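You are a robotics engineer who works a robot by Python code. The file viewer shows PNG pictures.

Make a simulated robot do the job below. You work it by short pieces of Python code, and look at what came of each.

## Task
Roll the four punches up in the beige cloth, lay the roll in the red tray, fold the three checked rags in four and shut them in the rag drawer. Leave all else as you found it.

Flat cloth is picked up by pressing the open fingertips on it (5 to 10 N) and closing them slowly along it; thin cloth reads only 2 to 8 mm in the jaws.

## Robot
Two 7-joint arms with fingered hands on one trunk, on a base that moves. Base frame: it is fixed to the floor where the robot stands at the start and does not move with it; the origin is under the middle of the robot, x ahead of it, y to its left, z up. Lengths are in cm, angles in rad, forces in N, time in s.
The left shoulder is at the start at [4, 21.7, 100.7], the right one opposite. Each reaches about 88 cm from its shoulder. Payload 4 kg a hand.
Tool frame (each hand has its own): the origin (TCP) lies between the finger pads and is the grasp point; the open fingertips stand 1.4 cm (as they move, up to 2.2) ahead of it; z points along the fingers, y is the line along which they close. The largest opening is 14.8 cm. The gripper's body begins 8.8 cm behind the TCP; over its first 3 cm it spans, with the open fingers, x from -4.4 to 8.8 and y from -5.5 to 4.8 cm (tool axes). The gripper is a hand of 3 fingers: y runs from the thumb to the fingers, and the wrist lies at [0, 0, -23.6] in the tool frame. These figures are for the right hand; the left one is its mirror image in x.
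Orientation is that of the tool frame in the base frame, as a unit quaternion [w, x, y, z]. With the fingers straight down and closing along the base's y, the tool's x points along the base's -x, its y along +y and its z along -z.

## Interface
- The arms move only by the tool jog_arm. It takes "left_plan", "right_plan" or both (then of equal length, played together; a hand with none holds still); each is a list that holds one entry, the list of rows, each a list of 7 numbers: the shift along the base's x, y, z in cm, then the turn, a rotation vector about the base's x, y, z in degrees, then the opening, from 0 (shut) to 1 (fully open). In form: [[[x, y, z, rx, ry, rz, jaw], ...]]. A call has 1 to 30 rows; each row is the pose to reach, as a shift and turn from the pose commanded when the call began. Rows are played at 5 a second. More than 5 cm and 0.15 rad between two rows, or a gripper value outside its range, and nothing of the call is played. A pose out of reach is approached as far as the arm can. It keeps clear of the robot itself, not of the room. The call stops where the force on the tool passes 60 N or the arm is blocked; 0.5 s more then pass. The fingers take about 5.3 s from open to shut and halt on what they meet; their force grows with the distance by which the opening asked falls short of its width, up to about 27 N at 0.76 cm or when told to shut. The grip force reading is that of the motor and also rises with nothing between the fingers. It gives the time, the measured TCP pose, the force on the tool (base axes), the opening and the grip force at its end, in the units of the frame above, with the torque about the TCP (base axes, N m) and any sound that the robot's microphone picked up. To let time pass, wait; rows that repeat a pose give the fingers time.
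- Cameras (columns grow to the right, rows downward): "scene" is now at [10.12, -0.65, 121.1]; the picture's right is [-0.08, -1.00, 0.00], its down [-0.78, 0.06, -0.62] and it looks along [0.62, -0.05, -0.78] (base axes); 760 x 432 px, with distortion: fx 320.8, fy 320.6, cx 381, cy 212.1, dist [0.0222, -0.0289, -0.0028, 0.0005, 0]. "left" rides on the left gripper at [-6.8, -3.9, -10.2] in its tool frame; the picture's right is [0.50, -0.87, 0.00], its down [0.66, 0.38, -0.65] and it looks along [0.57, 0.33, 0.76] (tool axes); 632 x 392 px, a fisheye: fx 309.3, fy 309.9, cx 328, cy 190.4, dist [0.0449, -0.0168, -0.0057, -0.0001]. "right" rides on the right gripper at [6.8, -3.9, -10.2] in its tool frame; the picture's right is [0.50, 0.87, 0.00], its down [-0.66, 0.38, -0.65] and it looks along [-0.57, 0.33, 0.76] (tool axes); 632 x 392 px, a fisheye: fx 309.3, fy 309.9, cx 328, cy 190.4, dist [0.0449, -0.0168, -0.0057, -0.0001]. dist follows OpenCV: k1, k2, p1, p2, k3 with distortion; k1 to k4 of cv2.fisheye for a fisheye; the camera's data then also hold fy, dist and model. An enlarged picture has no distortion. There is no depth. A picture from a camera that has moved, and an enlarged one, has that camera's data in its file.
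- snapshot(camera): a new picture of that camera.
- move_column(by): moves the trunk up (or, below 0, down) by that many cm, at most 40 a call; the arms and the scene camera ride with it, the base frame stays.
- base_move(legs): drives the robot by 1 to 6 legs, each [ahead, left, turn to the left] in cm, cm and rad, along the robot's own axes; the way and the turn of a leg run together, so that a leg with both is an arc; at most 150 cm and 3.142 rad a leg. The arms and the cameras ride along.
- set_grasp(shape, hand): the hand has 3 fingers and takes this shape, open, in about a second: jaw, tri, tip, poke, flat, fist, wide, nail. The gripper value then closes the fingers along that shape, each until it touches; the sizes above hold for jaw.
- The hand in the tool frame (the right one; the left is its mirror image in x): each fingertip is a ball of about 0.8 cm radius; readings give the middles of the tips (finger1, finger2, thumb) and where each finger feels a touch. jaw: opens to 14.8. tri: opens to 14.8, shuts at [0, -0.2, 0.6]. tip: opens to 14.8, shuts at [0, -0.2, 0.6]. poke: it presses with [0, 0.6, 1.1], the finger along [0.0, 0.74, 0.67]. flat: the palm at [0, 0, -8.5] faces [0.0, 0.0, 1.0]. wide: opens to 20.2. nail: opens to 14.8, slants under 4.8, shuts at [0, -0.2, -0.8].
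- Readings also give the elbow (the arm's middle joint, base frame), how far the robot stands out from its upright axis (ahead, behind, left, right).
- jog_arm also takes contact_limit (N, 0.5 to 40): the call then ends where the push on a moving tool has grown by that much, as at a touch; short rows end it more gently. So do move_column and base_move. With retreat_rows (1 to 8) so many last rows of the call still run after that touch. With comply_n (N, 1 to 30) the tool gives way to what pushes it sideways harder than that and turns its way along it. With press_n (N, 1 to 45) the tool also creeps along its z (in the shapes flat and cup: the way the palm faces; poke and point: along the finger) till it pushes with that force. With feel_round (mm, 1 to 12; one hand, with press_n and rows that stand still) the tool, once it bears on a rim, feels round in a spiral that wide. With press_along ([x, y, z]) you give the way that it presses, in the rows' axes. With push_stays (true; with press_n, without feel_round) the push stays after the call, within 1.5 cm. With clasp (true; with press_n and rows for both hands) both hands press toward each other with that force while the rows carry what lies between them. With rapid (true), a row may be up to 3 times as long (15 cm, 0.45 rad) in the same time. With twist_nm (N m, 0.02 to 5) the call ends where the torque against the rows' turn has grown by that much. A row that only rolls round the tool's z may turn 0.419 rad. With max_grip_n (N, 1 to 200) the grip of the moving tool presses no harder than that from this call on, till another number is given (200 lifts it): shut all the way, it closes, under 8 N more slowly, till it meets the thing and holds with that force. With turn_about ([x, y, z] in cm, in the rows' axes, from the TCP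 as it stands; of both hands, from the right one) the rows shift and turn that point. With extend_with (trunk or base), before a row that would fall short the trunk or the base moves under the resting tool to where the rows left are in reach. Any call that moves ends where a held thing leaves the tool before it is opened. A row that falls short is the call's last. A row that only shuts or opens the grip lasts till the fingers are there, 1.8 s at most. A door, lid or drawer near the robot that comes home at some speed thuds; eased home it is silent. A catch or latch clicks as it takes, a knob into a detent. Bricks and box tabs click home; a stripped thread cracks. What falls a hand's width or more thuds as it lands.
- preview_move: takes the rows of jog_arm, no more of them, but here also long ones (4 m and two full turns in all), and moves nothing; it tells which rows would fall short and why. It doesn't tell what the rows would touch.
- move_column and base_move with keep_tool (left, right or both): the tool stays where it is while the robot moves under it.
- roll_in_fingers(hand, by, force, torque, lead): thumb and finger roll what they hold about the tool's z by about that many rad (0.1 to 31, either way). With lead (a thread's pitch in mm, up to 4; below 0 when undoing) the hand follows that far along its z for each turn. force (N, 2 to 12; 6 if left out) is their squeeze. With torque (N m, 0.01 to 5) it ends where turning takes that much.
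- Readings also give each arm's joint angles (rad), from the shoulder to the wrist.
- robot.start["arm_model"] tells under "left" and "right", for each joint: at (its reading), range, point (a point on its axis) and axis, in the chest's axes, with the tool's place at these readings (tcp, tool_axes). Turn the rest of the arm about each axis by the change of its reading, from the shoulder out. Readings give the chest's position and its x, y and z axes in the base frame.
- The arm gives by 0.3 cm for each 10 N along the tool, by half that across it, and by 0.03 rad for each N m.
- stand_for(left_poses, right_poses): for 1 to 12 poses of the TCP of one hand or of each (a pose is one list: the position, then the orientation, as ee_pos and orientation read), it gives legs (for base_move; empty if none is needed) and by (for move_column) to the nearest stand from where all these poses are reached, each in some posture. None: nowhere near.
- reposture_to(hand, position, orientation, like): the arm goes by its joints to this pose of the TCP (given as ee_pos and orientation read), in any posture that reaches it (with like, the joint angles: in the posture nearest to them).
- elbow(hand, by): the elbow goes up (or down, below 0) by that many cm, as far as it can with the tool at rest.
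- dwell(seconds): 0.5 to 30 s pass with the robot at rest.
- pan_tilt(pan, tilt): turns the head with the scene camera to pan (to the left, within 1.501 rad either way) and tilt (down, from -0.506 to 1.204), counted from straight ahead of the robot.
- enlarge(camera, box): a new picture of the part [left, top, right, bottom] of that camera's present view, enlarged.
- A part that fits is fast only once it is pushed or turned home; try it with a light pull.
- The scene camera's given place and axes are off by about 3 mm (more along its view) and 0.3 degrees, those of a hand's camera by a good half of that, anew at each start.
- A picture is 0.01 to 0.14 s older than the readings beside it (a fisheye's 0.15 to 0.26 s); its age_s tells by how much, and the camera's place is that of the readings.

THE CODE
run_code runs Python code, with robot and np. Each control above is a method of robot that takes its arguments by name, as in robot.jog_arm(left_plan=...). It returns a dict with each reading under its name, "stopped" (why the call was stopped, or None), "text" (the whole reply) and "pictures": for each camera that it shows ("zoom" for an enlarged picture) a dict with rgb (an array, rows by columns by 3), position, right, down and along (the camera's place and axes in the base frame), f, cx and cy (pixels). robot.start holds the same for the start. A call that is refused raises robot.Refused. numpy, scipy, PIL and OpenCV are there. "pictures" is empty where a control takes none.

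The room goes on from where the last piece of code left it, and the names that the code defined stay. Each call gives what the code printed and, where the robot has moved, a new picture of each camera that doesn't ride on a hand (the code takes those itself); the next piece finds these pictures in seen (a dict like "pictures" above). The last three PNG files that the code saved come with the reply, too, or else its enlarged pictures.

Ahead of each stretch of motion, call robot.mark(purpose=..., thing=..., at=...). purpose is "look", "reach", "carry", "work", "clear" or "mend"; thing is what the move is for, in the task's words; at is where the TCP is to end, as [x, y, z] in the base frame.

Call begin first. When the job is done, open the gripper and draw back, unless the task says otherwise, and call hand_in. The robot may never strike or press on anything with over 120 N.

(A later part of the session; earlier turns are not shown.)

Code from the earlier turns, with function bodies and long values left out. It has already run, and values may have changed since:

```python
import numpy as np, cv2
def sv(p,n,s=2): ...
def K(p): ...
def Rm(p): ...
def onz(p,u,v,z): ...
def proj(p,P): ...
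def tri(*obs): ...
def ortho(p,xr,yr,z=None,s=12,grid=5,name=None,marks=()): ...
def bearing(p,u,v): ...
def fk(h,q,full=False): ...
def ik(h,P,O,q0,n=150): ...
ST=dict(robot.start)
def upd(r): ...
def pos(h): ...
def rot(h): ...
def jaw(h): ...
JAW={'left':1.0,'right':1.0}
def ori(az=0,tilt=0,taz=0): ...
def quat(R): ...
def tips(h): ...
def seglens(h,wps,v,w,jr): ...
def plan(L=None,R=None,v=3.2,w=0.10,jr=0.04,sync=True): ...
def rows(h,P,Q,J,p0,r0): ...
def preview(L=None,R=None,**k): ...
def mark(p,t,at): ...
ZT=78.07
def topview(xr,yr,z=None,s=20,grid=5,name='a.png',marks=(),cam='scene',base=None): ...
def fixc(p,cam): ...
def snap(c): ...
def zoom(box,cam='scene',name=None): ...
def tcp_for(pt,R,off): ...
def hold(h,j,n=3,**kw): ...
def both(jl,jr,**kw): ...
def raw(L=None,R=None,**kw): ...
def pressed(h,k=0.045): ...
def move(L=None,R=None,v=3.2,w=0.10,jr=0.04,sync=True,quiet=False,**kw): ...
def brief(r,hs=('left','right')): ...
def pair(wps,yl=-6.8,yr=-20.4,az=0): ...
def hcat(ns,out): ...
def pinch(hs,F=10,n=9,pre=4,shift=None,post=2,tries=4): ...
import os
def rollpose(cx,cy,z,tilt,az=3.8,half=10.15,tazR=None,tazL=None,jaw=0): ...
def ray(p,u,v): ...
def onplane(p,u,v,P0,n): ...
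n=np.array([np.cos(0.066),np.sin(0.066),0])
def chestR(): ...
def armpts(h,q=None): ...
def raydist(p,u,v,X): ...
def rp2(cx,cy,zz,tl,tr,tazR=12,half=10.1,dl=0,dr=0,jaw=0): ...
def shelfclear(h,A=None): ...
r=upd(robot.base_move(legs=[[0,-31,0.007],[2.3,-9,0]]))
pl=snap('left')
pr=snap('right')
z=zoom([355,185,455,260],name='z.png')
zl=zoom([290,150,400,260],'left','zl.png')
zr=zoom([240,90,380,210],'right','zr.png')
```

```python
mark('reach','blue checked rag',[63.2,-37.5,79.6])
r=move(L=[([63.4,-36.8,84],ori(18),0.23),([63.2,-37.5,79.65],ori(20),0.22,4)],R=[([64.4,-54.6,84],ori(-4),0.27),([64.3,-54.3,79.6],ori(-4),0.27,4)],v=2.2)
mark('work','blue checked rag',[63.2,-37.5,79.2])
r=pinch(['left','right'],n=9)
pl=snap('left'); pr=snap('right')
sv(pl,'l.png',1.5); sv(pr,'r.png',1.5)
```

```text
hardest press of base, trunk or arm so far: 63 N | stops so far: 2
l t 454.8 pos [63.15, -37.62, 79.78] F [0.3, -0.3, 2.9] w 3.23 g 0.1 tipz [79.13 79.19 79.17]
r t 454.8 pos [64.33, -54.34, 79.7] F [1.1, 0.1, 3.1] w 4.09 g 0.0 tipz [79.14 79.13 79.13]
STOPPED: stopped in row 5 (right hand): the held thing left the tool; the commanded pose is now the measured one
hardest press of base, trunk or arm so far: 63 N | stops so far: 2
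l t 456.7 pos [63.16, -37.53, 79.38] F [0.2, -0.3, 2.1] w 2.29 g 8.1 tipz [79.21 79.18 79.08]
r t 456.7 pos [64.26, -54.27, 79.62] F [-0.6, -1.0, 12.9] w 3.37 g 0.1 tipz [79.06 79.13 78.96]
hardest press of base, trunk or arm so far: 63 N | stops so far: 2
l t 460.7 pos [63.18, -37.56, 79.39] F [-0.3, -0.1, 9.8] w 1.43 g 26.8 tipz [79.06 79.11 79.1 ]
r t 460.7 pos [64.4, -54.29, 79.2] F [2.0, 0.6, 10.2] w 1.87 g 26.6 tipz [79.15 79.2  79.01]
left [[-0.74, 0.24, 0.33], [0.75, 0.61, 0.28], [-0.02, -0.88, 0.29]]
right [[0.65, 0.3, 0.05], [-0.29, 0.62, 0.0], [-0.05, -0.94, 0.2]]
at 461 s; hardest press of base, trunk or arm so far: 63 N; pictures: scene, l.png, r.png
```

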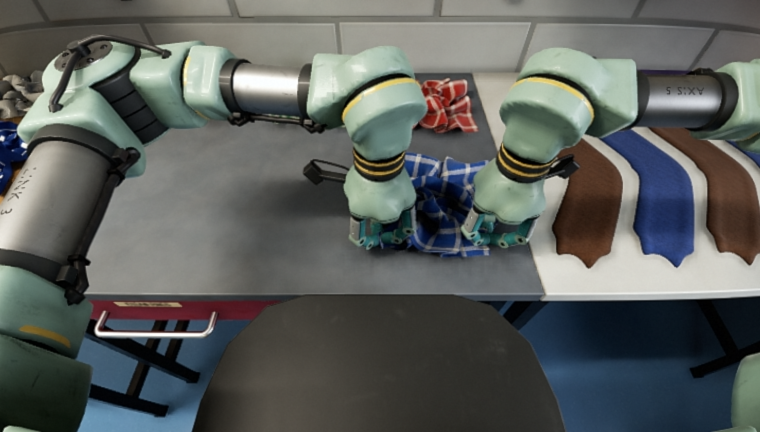

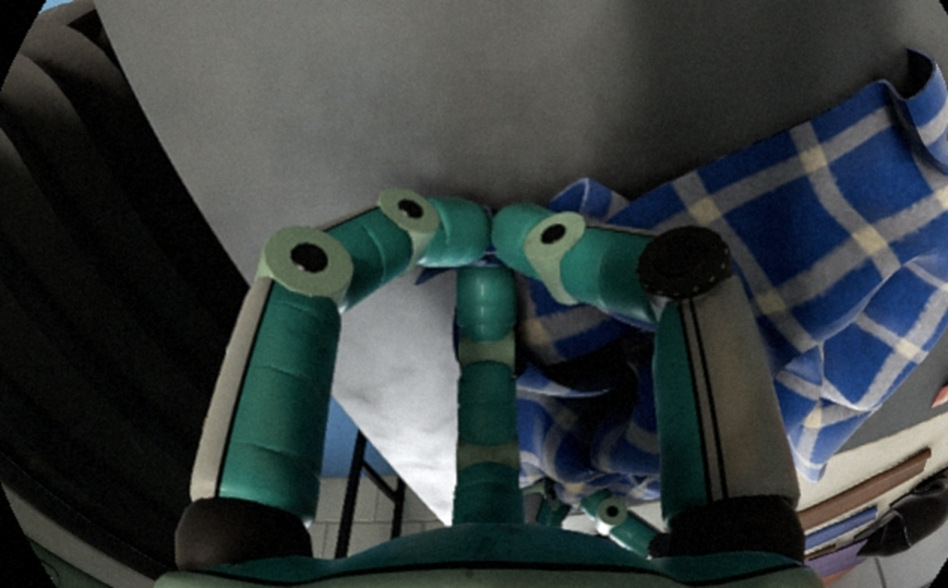

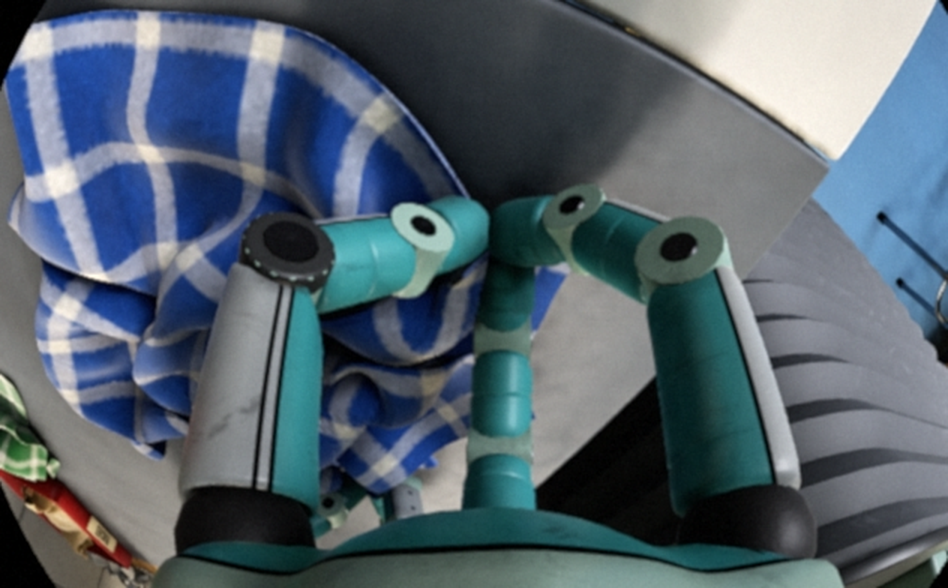

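```python
mark('work','blue checked rag',[66,-29,104])
r=move(L=[([63.5,-35.5,85],ori(15,3,0),0),([66,-31,96],ori(10,20,0),0),([68,-29,104],ori(8,35,0),0)],R=[([64.6,-54,85],ori(-4,3,0),0),([67.3,-53.3,96],ori(-2,20,0),0),([69.5,-53,104],ori(0,35,0),0)],v=2.5)
print(shelfclear('right'))
pl=snap('left'); pr=snap('right')
sv(pl,'l.png',1.5); sv(pr,'r.png',1.5)
```

```text
hardest press of base, trunk or arm so far: 63 N | stops so far: 2
l t 464.4 pos [67.95, -28.95, 104.04] F [0.4, -0.2, -3.4] w 1.28 g 26.9 tipz [104.04 103.55 104.22]
r t 464.4 pos [69.35, -53.04, 104.01] F [-1.5, -1.9, 1.5] w 1.65 g 26.7 tipz [103.82 103.68 104.33]
[np.float64(64.3), np.float64(14.5)]
at 465 s; hardest press of base, trunk or arm so far: 63 N; pictures: scene, l.png, r.png
```

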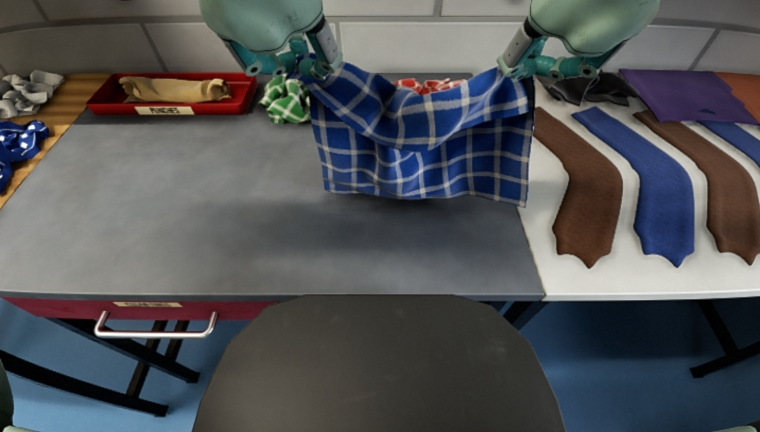

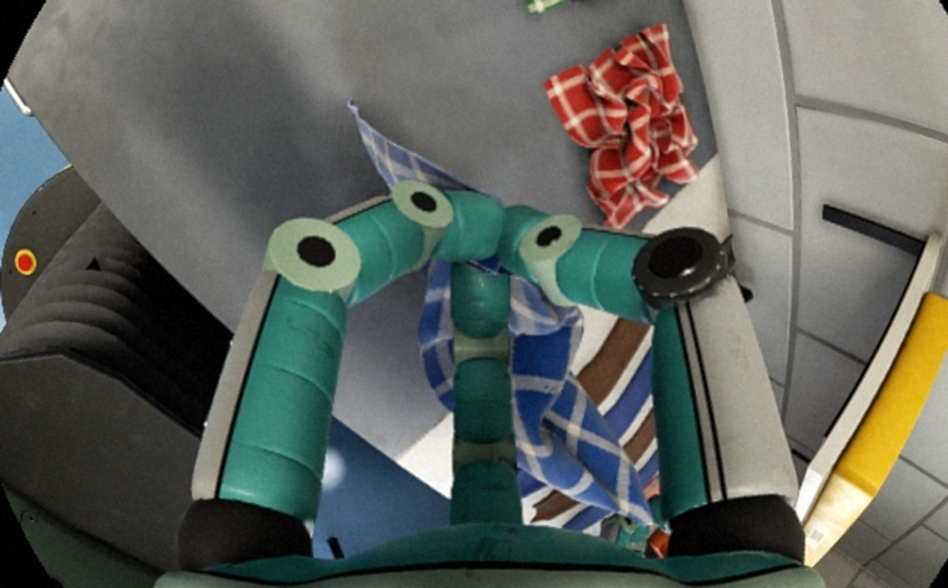

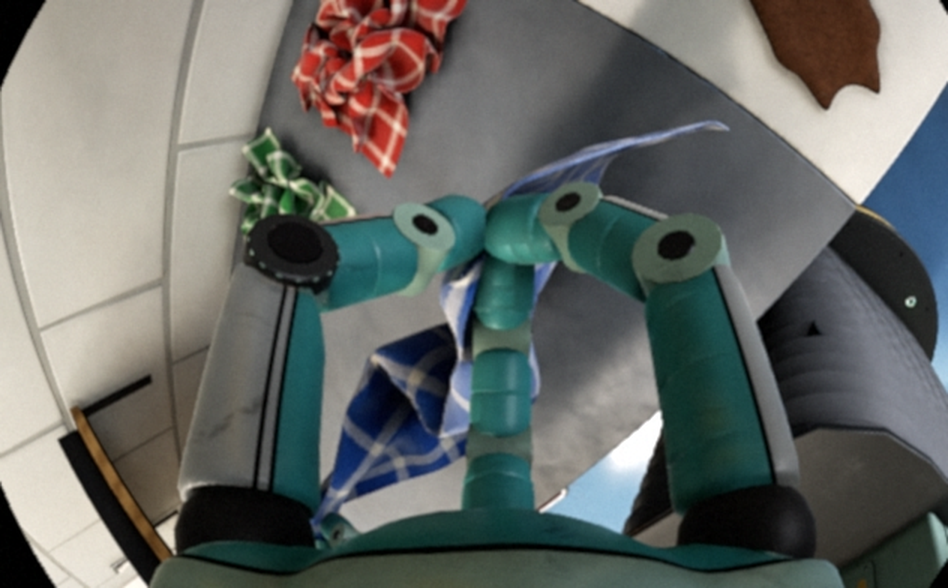

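```python
z=zoom([285,40,560,225],name='z.png')
ps=snap('scene')
BL=tri((ps,324,190),(pl,351/1.5,102/1.5));BR=tri((ps,526,207),(pr,727/1.5,127/1.5));print(BL,BR,np.linalg.norm(BL[0]-BR[0]))
# right shelf: left end line, height from bracket
B=onplane(pl,935/1.5,240/1.5,[108.5,29,0],n);print(B)
m=np.array([-np.sin(0.066),np.cos(0.066),0])
print(onplane(pl,810/1.5,470/1.5,B,m),onplane(pl,870/1.5,350/1.5,B,m))
```

```text
(array([ 72.08, -27.44,  78.86]), [0.16, 0.16]) (array([ 66.94, -59.29,  83.2 ]), [0.28, 0.28]) 32.552691132992365
[114.35188264 -59.53610962 110.65897053]
[ 82.53144449 -61.63931328 110.13236515] [ 96.12588189 -60.74077535 108.9937584 ]
at 465 s; hardest press of base, trunk or arm so far: 63 N; pictures: z.png
```

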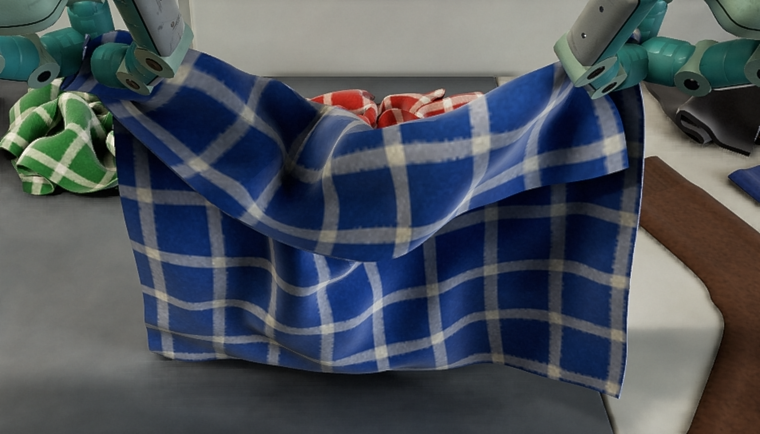

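```python
mark('work','blue checked rag',[79,-24,82])
r=move(L=[([61,-25,106.5],ori(6,35,0),0),([62.5,-24.8,103],ori(6,32,0),0),([70,-24.3,94],ori(4,22,0),0),([78.5,-23.7,82.5],ori(4,10,0),0)],
       R=[([63,-53,102.5],ori(2,35,0),0),([64,-52.8,99],ori(2,32,0),0),([70.5,-52.3,91],ori(4,22,0),0),([77,-51.7,82],ori(4,10,0),0)],v=2.2)
print(shelfclear('right'))
zz,_=topview((52,90),(-62,-16),ZT+0.3,18,2,'d.png')
```

```text
hardest press of base, trunk or arm so far: 63 N | stops so far: 2
l t 469.6 pos [78.49, -23.72, 82.49] F [-0.5, 0.0, -1.0] w 1.28 g 27.0 tipz [82.45 82.2  82.35]
r t 469.6 pos [77.0, -51.72, 81.99] F [0.0, -0.2, 0.7] w 1.5 g 27.5 tipz [81.87 81.84 81.88]
[np.float64(61.5), np.float64(2.6)]
at 470 s; hardest press of base, trunk or arm so far: 63 N; pictures: scene, d.png
```

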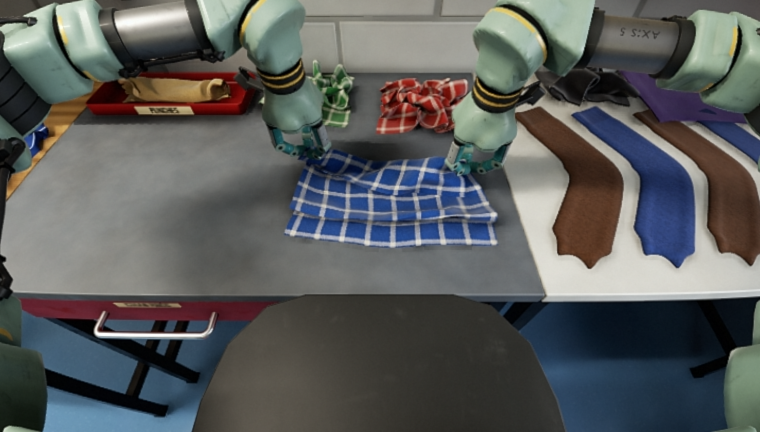

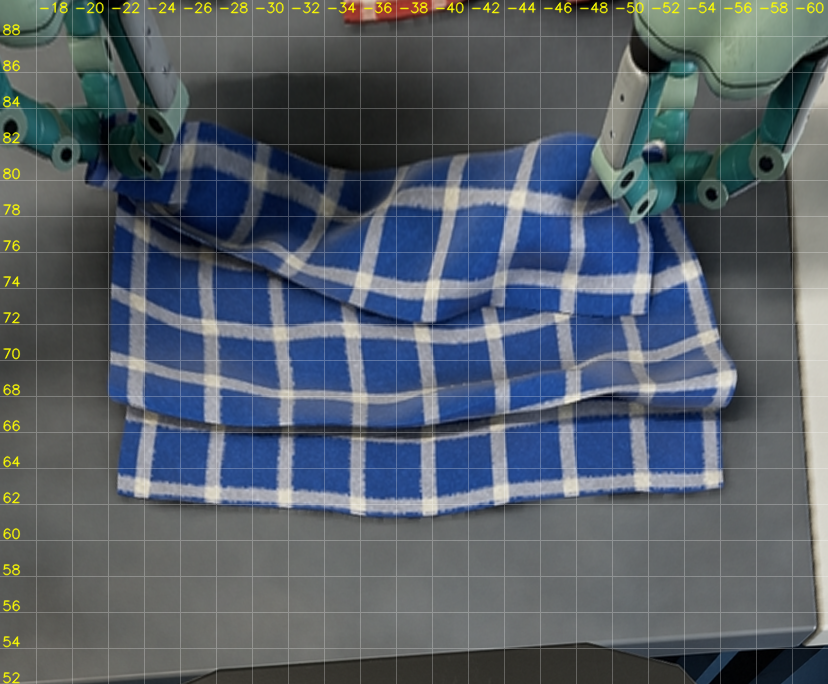

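```python
def shelfclear(h,A=None):
    A=armpts(h) if A is None else A
    out=[]
    for lo,hi in(([74.5,14.5,109.3],[115,95,118]),([81.5,-130,108.8],[118,-59.5,118])):
        d=1e9
        for i,rad in((2,5),(3,5),(4,4.5),(5,5)):
            for t in np.linspace(0,1,8):
                X=A[i]*(1-t)+A[i+1]*t; d=min(d,np.linalg.norm(X-np.clip(X,lo,hi))-rad)
        out.append(float(round(d,1)))
    return out
mark('work','blue checked rag',[83.5,-23.4,81.5])
r=move(L=[([83.2,-23.4,81.5],ori(4,22,0),0)],R=[([82.0,-51.4,81.5],ori(4,24,0),0)],v=1.8,quiet=True)
print(shelfclear('right'))
mark('clear','blue checked rag',[74,-22.5,87])
JAW['left']=JAW['right']=0.1
r=move(L=[([83.2,-23.0,82.5],ori(4,22,0),0.24,4),([80,-22.3,86],ori(4,18,0),0.27),([72,-22.3,86.5],ori(8,5,0),0.27)],R=[([82,-51.6,82.5],ori(4,24,0),0.24,4),([79,-53,86],ori(4,20,0),0.27),([72,-55,86.5],ori(-5,5,0),0.27)],v=2.5)
zz,_=topview((52,90),(-62,-16),ZT+0.2,18,2,'d.png')
pl=snap('left'); pr=snap('right')
ortho(pl,(56,72),(-32,-16),ZT+0.2,25,2,'a.png')
ortho(pr,(56,72),(-62,-46),ZT+0.2,25,2,'b.png')
hcat(['a.png','b.png'],'c.png'); os.remove('a.png'); os.remove('b.png')
```

```text
[61.2, 7.5]
hardest press of base, trunk or arm so far: 63 N | stops so far: 2
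l t 473.4 pos [72.02, -22.24, 86.48] F [-0.2, -0.2, -0.7] w 3.96 g 0.1 tipz [85.69 85.83 86.12]
r t 473.4 pos [72.06, -55.0, 86.44] F [0.3, 0.5, 0.6] w 4.0 g 0.1 tipz [85.75 85.68 86.16]
at 473 s; hardest press of base, trunk or arm so far: 63 N; pictures: scene, d.png, c.png
```

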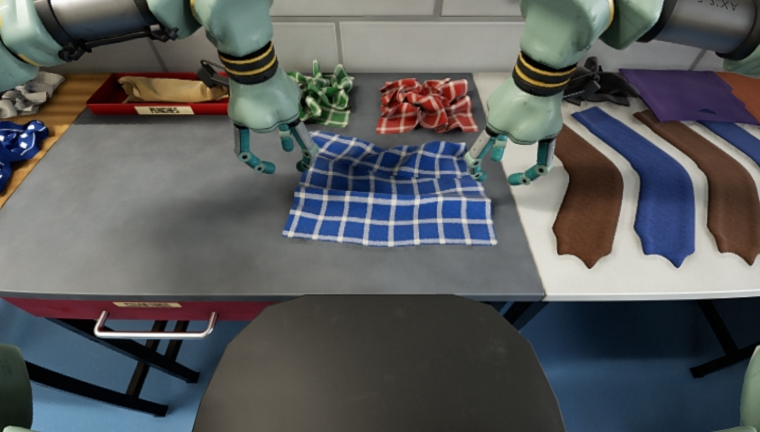

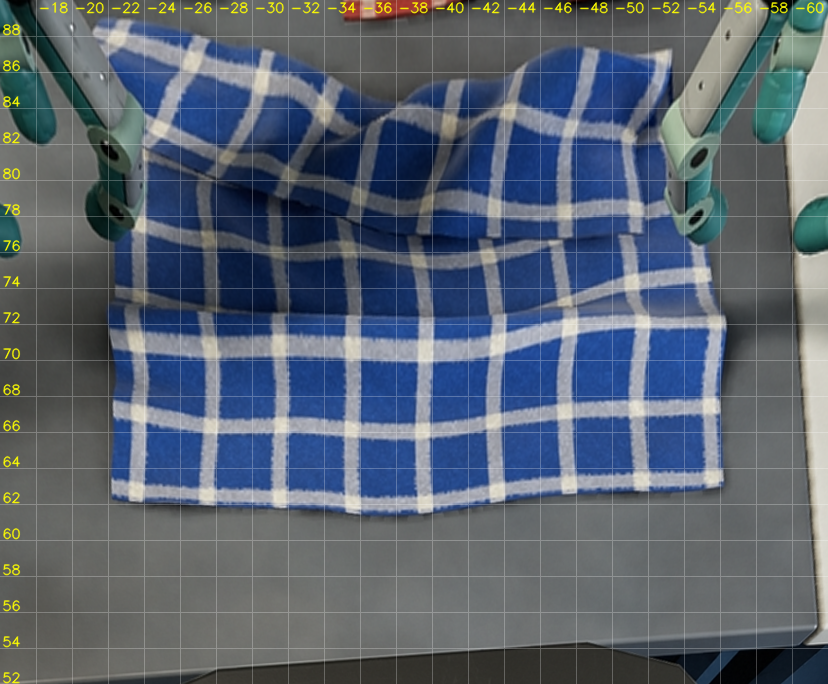

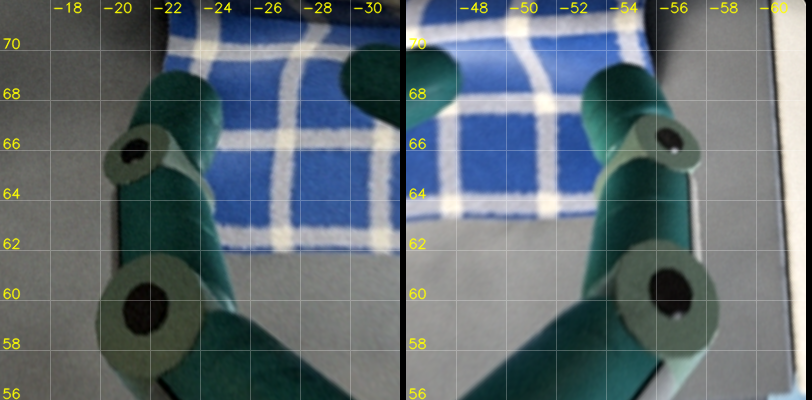

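```python
mark('reach','blue checked rag',[64.2,-24.3,79.6])
r=move(L=[([65,-24,82.5],ori(15),0.3),([64.2,-24.3,79.62],ori(15),0.3,3)],R=[([66.2,-54.3,82.5],ori(-13),0.3),([65.5,-54.2,79.62],ori(-13),0.3,3)],v=2.0)
mark('work','blue checked rag',[64.2,-24.3,79.2])
r=pinch(['left','right'],n=10)
pl=snap('left'); pr=snap('right')
sv(pl,'l.png',1.5); sv(pr,'r.png',1.5)
```

```text
hardest press of base, trunk or arm so far: 63 N | stops so far: 2
l t 475.5 pos [64.2, -24.32, 79.66] F [-0.3, -0.1, 1.7] w 4.33 g 0.1 tipz [79.07 79.03 79.03]
r t 475.5 pos [65.48, -54.21, 79.63] F [0.9, 0.6, 1.2] w 4.36 g 0.1 tipz [79.   79.1  79.06]
hardest press of base, trunk or arm so far: 63 N | stops so far: 2
l t 481.1 pos [64.23, -24.37, 79.18] F [1.8, 1.6, 11.1] w 1.69 g 26.6 tipz [79.02 79.12 79.12]
r t 481.1 pos [65.47, -54.14, 79.25] F [2.1, -0.6, 9.9] w 1.85 g 27.3 tipz [79.08 79.06 79.06]
left [[-0.8, 0.34, 0.16], [0.59, 0.29, 0.06], [-0.02, -0.8, 0.06]]
right [[0.74, 0.6, 0.17], [-0.89, 0.15, 0.19], [-0.03, -1.01, 0.19]]
at 481 s; hardest press of base, trunk or arm so far: 63 N; pictures: scene, l.png, r.png
```

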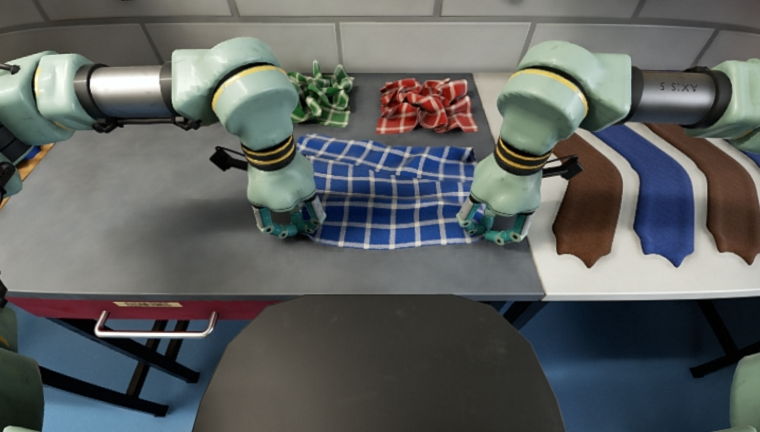

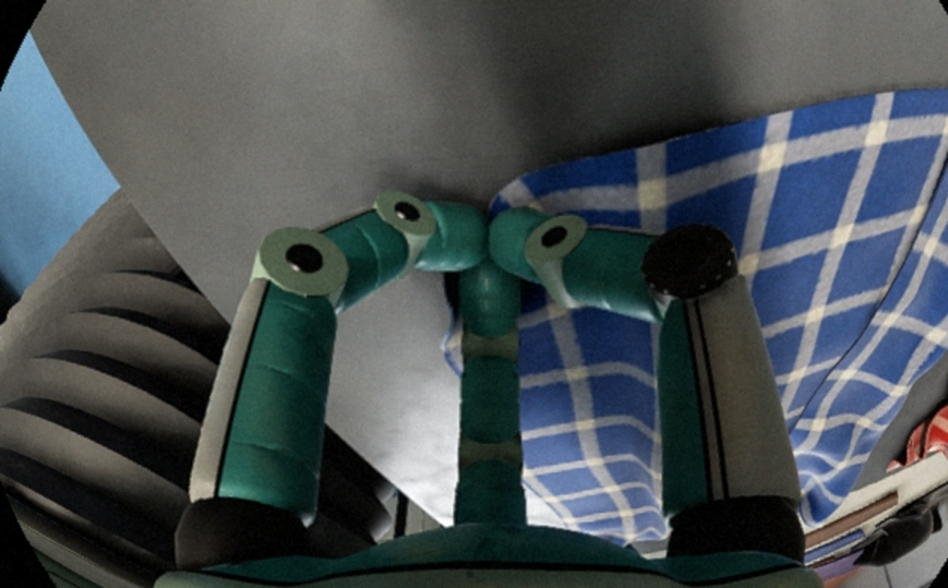

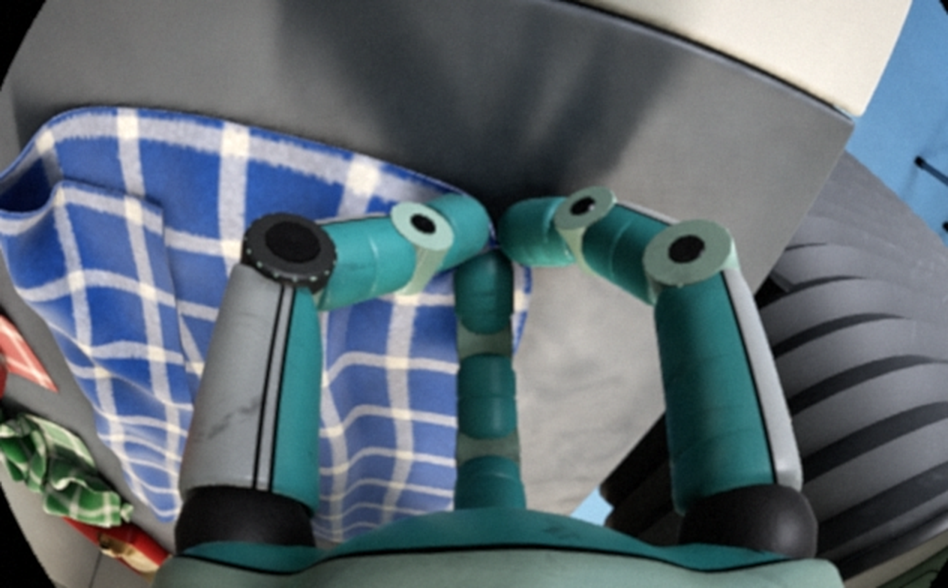

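```python
def edgepose(cx,cy,zz,tilt,half,azl,azr,jaw=0,az=3.8):
    a=np.radians(az);u=np.array([-np.sin(a),np.cos(a),0]);c=np.array([cx,cy,zz])
    return (c+half*u,ori(azl,tilt,az),jaw),(c-half*u,ori(azr,tilt,az),jaw)
def mv2(w,**k): return move(L=[a[0] for a in w],R=[a[1] for a in w],**k)
w=[edgepose(65.5,-39.3,86,4,14.7,15,-13),edgepose(66,-39.3,100,22,14.7,15,-10),edgepose(62,-39.5,112.5,40,14.7,15,-8)]
r=preview(L=[a[0] for a in w],R=[a[1] for a in w])
assert 'every row is in reach' in r['text']
mark('work','blue checked rag',list(w[-1][0][0].round(1)))
r=mv2(w,v=2.8)
print(shelfclear('right'))
pl=snap('left'); pr=snap('right')
sv(pl,'l.png',1.5); sv(pr,'r.png',1.5)
```

```text
11 rows: every row is in reach
left fingertips at the last pose, as now bent (base frame): [[60.7, -24.1, 111.5], [61.0, -25.4, 111.8], [61.7, -24.6, 112.5]]
right fingertips at the last pose, as now bent (base frame): [[62.5, -54.9, 111.5], [63.0, -53.3, 112.0], [63.8, -54.3, 112.6]]
hardest press of base, trunk or arm so far: 63 N | stops so far: 2
l t 484.5 pos [61.07, -24.78, 112.48] F [0.1, -0.2, -3.4] w 1.5 g 27.2 tipz [112.06 112.18 112.78]
r t 484.5 pos [63.02, -54.22, 112.61] F [-1.5, -1.5, 1.7] w 1.69 g 27.0 tipz [112.05 112.51 113.07]
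[68.9, 26.9]
at 485 s; hardest press of base, trunk or arm so far: 63 N; pictures: scene, l.png, r.png
```

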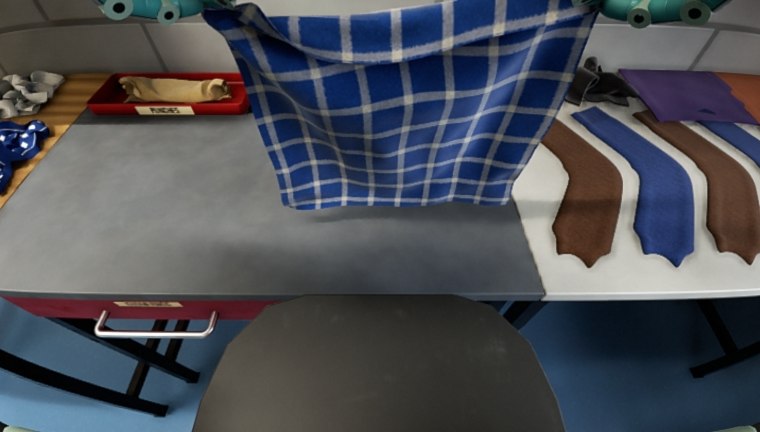

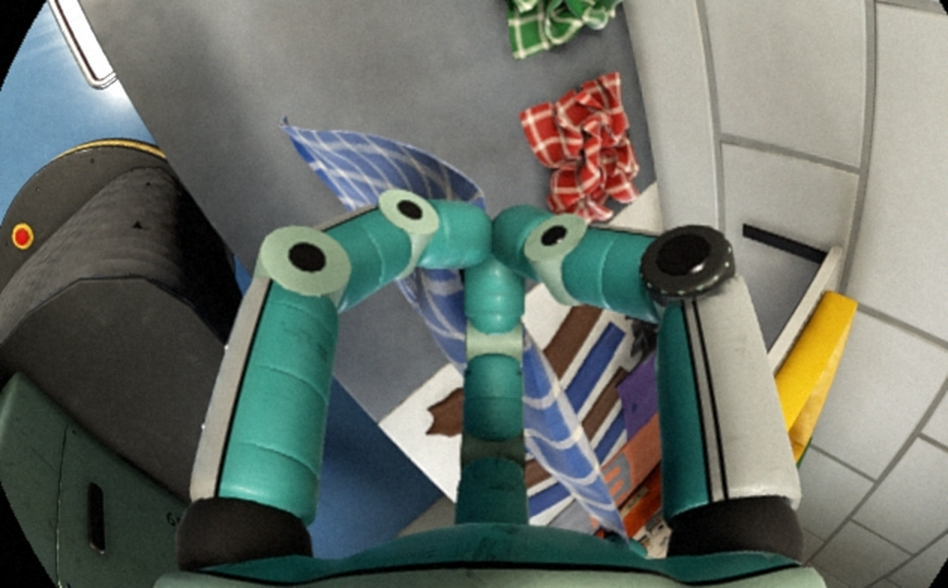

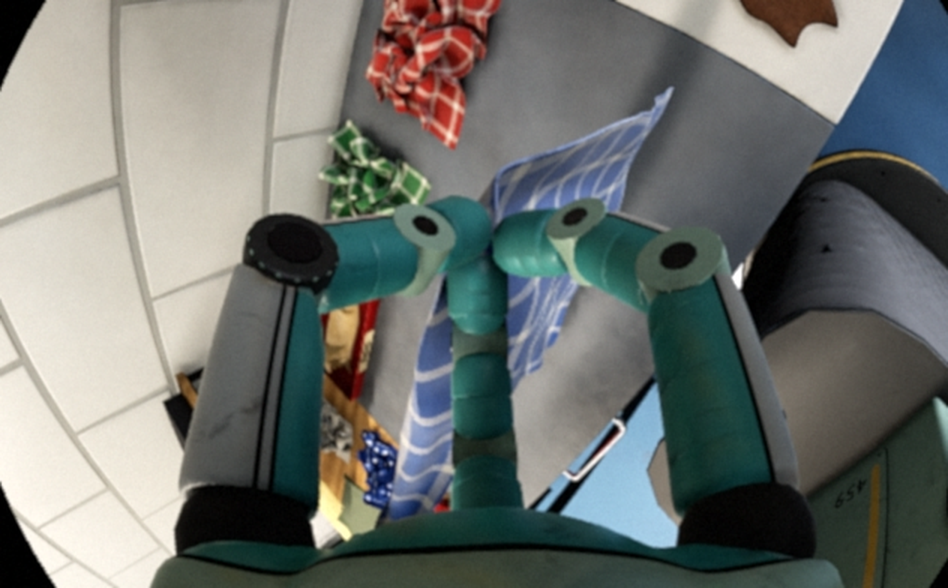

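```python
ps=snap('scene')
z=zoom([190,0,610,235],name='z.png')
BL=tri((ps,283,206),(pl,284/1.5,121/1.5));BR=tri((ps,507,204),(pr,671/1.5,88/1.5));print(BL,BR,np.linalg.norm(BL[0]-BR[0]))
```

```text
(array([ 62.92, -23.34,  84.5 ]), [0.49, 0.49]) (array([ 68.13, -56.66,  82.68]), [0.62, 0.62]) 33.77393817723955
at 487 s; hardest press of base, trunk or arm so far: 63 N; pictures: z.png
```

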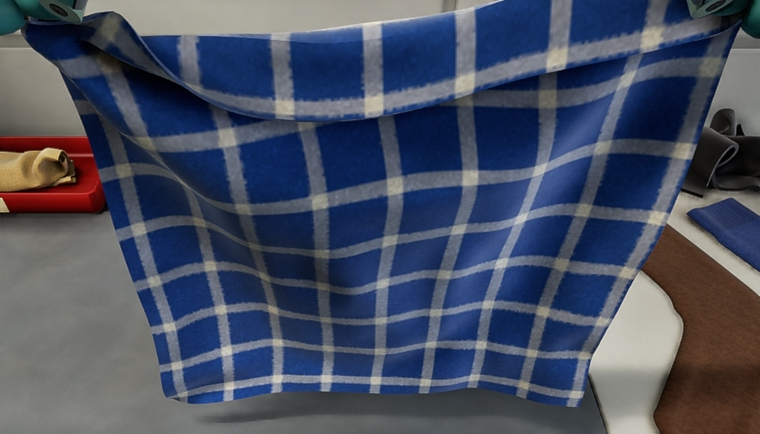

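```python
w=[edgepose(57.5,-39.7,110,40,14.75,15,-8),edgepose(60,-39.5,105.8,38,14.75,15,-8),edgepose(70,-38.9,97.5,34,14.75,15,-8),edgepose(78.5,-38.3,91.7,30,14.75,15,-8)]
r=preview(L=[a[0] for a in w],R=[a[1] for a in w])
assert 'every row is in reach' in r['text']
mark('work','blue checked rag',list(w[-1][0][0].round(1)))
r=mv2(w,v=2.0)
print(shelfclear('right'))
zz,_=topview((52,90),(-62,-16),ZT+0.2,18,2,'d.png')
```

```text
11 rows: every row is in reach
left fingertips at the last pose, as now bent (base frame): [[77.1, -22.9, 91.4], [77.5, -24.2, 91.5], [78.2, -23.4, 92.0]]
right fingertips at the last pose, as now bent (base frame): [[78.9, -53.3, 91.3], [79.5, -52.0, 91.6], [80.3, -53.1, 92.0]]
hardest press of base, trunk or arm so far: 63 N | stops so far: 2
l t 491.6 pos [77.43, -23.58, 91.72] F [-0.1, 0.2, -2.4] w 1.47 g 26.6 tipz [91.31 91.41 91.89]
r t 491.6 pos [79.36, -53.02, 91.64] F [-0.8, -0.9, 1.4] w 1.69 g 27.2 tipz [91.16 91.59 91.95]
[63.3, 8.1]
at 492 s; hardest press of base, trunk or arm so far: 63 N; pictures: scene, d.png
```

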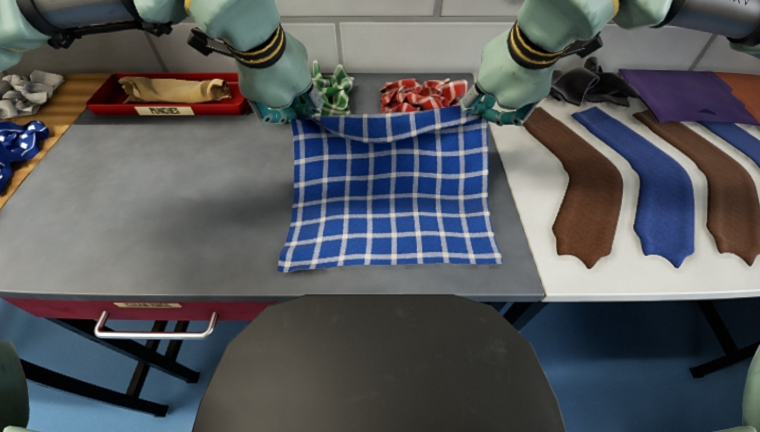

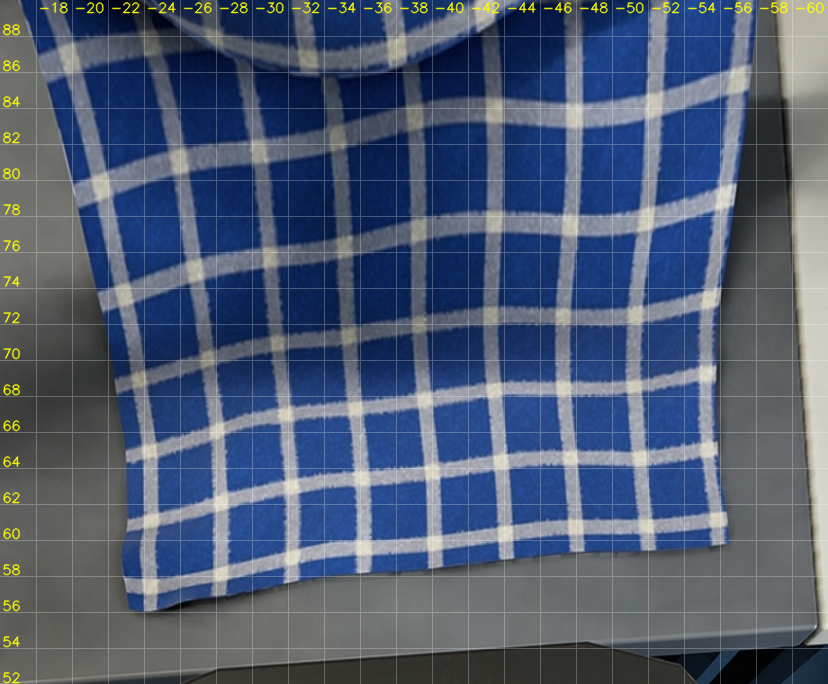

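```python
w=[edgepose(73,-38.9,90.3,22,14.8,15,-8,az=5),edgepose(66.5,-39.4,86.6,12,14.85,16,-8,az=6),edgepose(62.8,-39.7,83.0,5,14.9,17,-8,az=6.3)]
mark('work','blue checked rag',list(w[-1][0][0].round(1)))
r=mv2(w,v=1.8)
zz,_=topview((52,84),(-62,-16),ZT+0.3,18,2,'d.png')
pl=snap('left'); pr=snap('right')
sv(pl,'l.png',1.5); sv(pr,'r.png',1.5)
```

```text
hardest press of base, trunk or arm so far: 63 N | stops so far: 2
l t 494.7 pos [61.14, -24.89, 83.06] F [-0.2, 0.3, -0.3] w 1.45 g 26.8 tipz [82.84 82.77 82.88]
r t 494.7 pos [64.46, -54.47, 83.04] F [0.9, 0.8, 0.4] w 1.67 g 26.6 tipz [82.87 82.91 82.96]
at 495 s; hardest press of base, trunk or arm so far: 63 N; pictures: scene, d.png, l.png, r.png
```

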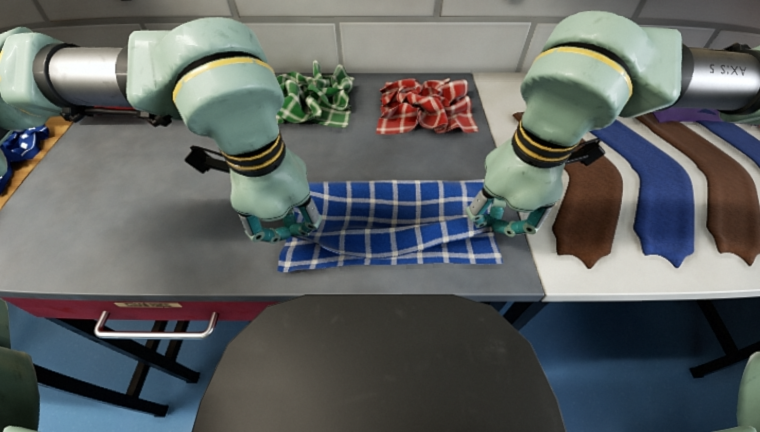

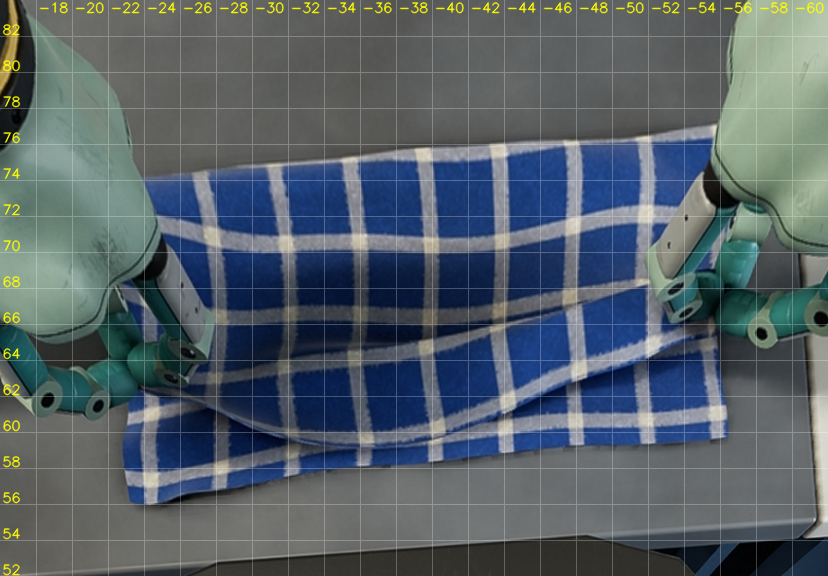

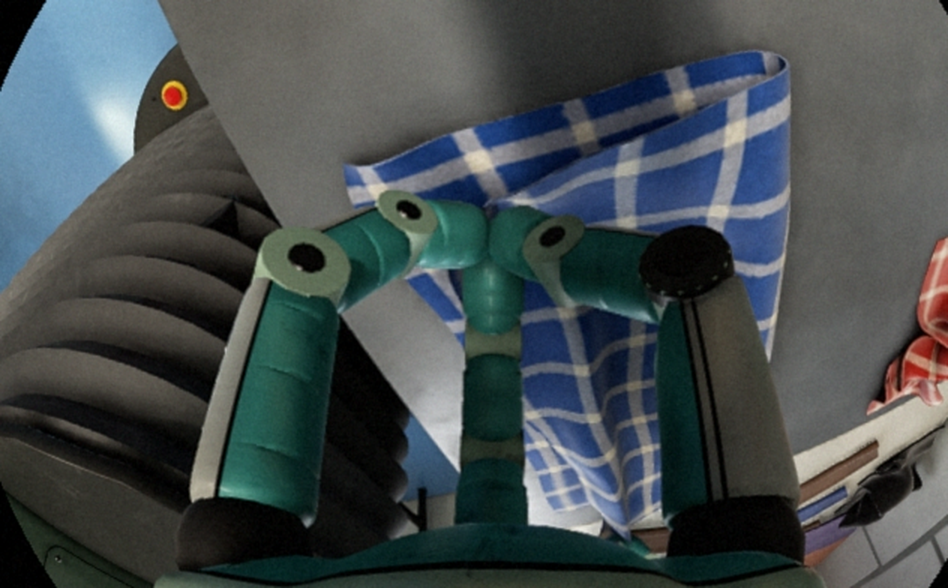

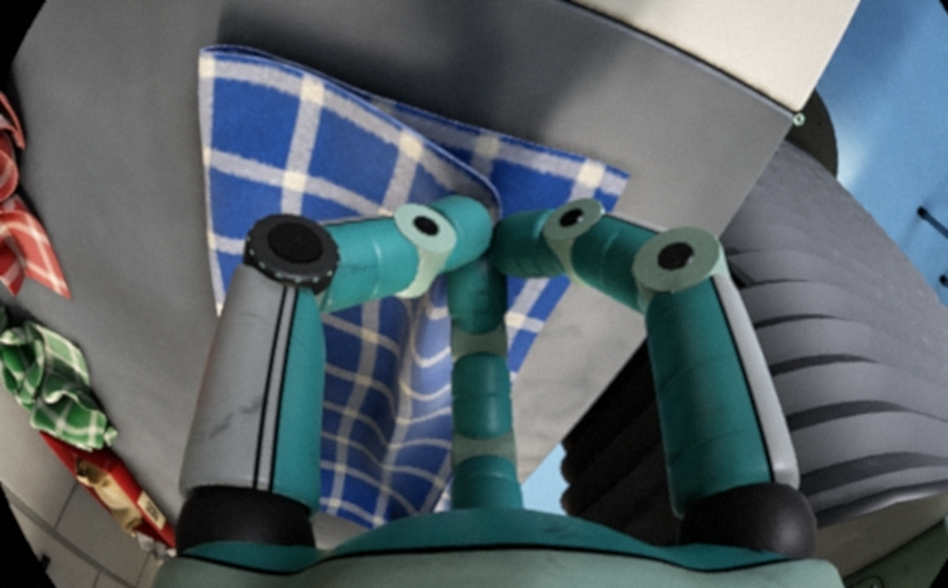

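```python
w=[edgepose(61.6,-39.8,81.2,1,14.9,17,-8,az=6.3),edgepose(60.9,-39.85,79.75,0,14.9,17,-8,az=6.3)]
mark('work','blue checked rag',list(w[-1][0][0].round(1)))
r=mv2(w,v=1.2,quiet=True)
JAW['left']=JAW['right']=0.1
mark('clear','blue checked rag',[60,-24,85])
a=edgepose(60.7,-39.85,79.68,0,15.1,17,-8,az=6.3,jaw=0.3);b=edgepose(61,-39.85,85,0,16,17,-8,az=6.3,jaw=0.32)
r=move(L=[a[0]+(6,),b[0]+(3,)],R=[a[1]+(6,),b[1]+(3,)],v=2)
zz,_=topview((52,84),(-62,-16),ZT+0.3,18,2,'d.png')
pl=snap('left'); pr=snap('right')
sv(pl,'l.png',1.5); sv(pr,'r.png',1.5)
```

```text
hardest press of base, trunk or arm so far: 63 N | stops so far: 2
l t 500.3 pos [59.2, -23.95, 84.98] F [-0.6, 1.0, -0.6] w 4.75 g 0.1 tipz [84.28 84.44 84.4 ]
r t 500.3 pos [62.75, -55.75, 84.96] F [0.4, 0.9, 0.0] w 4.64 g 0.1 tipz [84.36 84.35 84.34]
at 500 s; hardest press of base, trunk or arm so far: 63 N; pictures: scene, d.png, l.png, r.png
```

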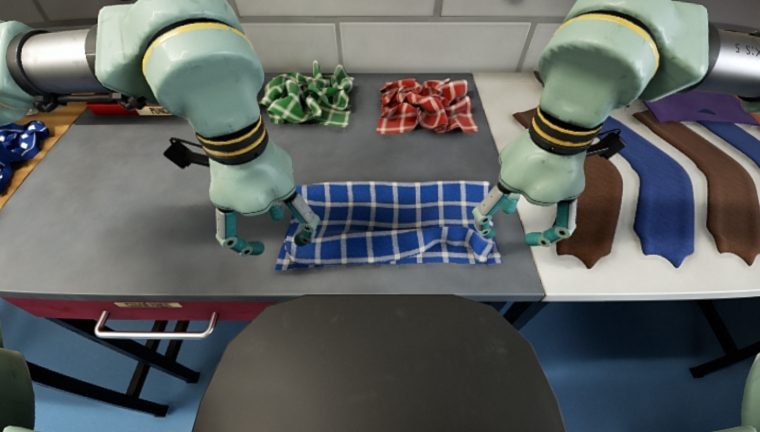

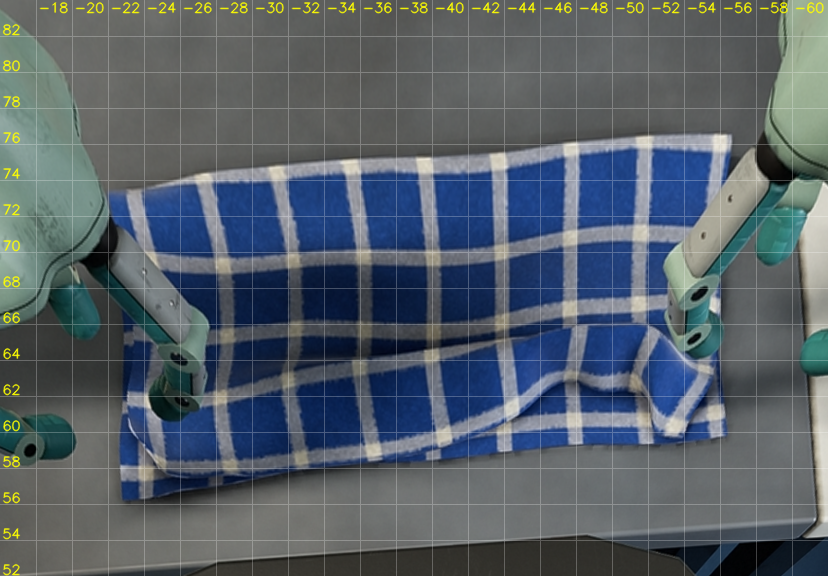

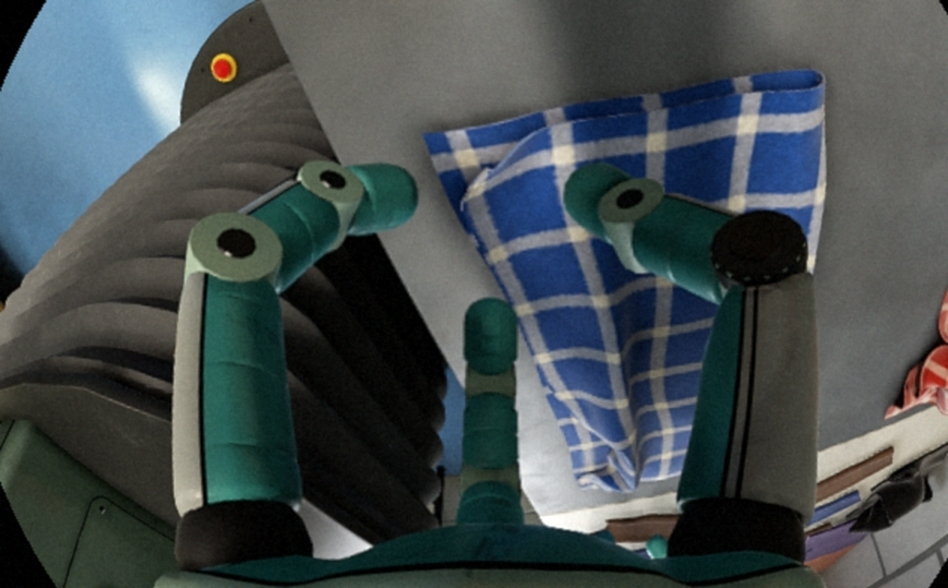

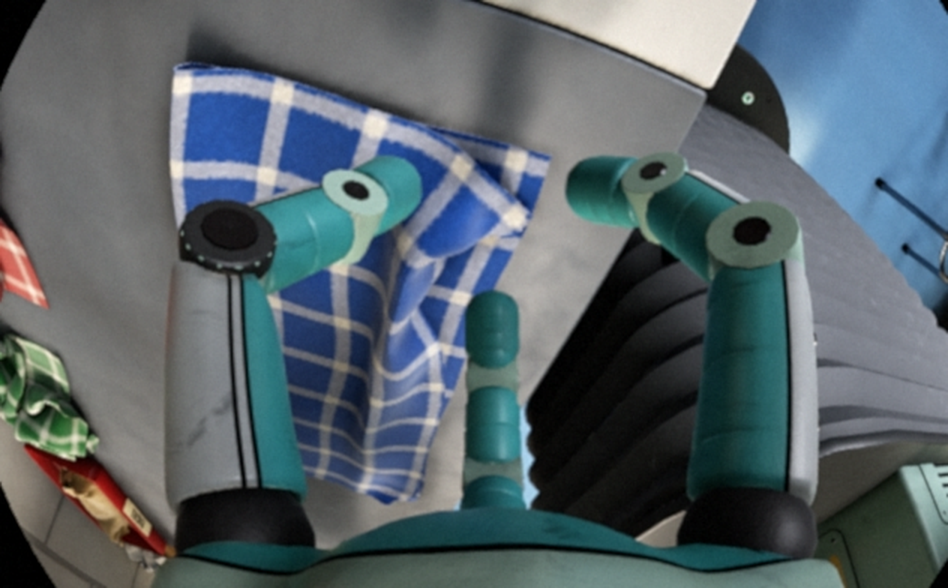

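```python
mark('work','blue checked rag',[62.4,-52.3,79.7])
r=move(L=[([66,-24,85],ori(25),0.3),([71.2,-24.3,83],ori(30),0.3)],R=[([62.5,-53,83],ori(-8),0.16),([62.4,-52.2,79.8],ori(-8),0.14,3)],v=1.6)
js=np.linspace(0.14,0.45,7)[1:]
r=raw(R=[[0,0,0,0,0,0,0.14]]+[[-0.1*i,-0.15*i,0,0,0,0,j] for i,j in enumerate(js)],press_n=3)
pressed('right')
mark('reach','blue checked rag',[59,-36,86])
r=move(R=[([61.5,-52,83.5],ori(-8),0.42),([59.5,-42,86],ori(-10),0.33)],v=2.5)
zz,_=topview((52,84),(-62,-16),ZT+0.3,18,2,'d.png')
pl=snap('left'); pr=snap('right')
ortho(pl,(52,78),(-34,-16),ZT+0.3,22,2,'a.png')
ortho(pr,(52,80),(-60,-42),ZT+0.3,22,2,'b.png')
hcat(['a.png','b.png'],'c.png'); os.remove('a.png'); os.remove('b.png')
```

```text
hardest press of base, trunk or arm so far: 63 N | stops so far: 2
l t 502.5 pos [71.2, -24.27, 82.98] F [-0.6, 0.5, -0.1] w 4.44 g 0.0 tipz [82.32 82.31 82.42]
r t 502.5 pos [62.42, -52.21, 79.8] F [0.7, 0.9, 0.1] w 2.27 g 0.1 tipz [79.16 79.26 79.24]
hardest press of base, trunk or arm so far: 63 N | stops so far: 2
r t 504.8 pos [61.92, -52.93, 79.51] F [1.2, 1.1, 0.1] w 4.53 g 0.1 tipz [79.82 79.95 79.5 ]
hardest press of base, trunk or arm so far: 63 N | stops so far: 2
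r t 506.7 pos [59.49, -41.98, 85.97] F [0.5, 0.6, 0.2] w 4.99 g 0.0 tipz [85.45 85.39 85.42]
at 507 s; hardest press of base, trunk or arm so far: 63 N; pictures: scene, d.png, c.png
```

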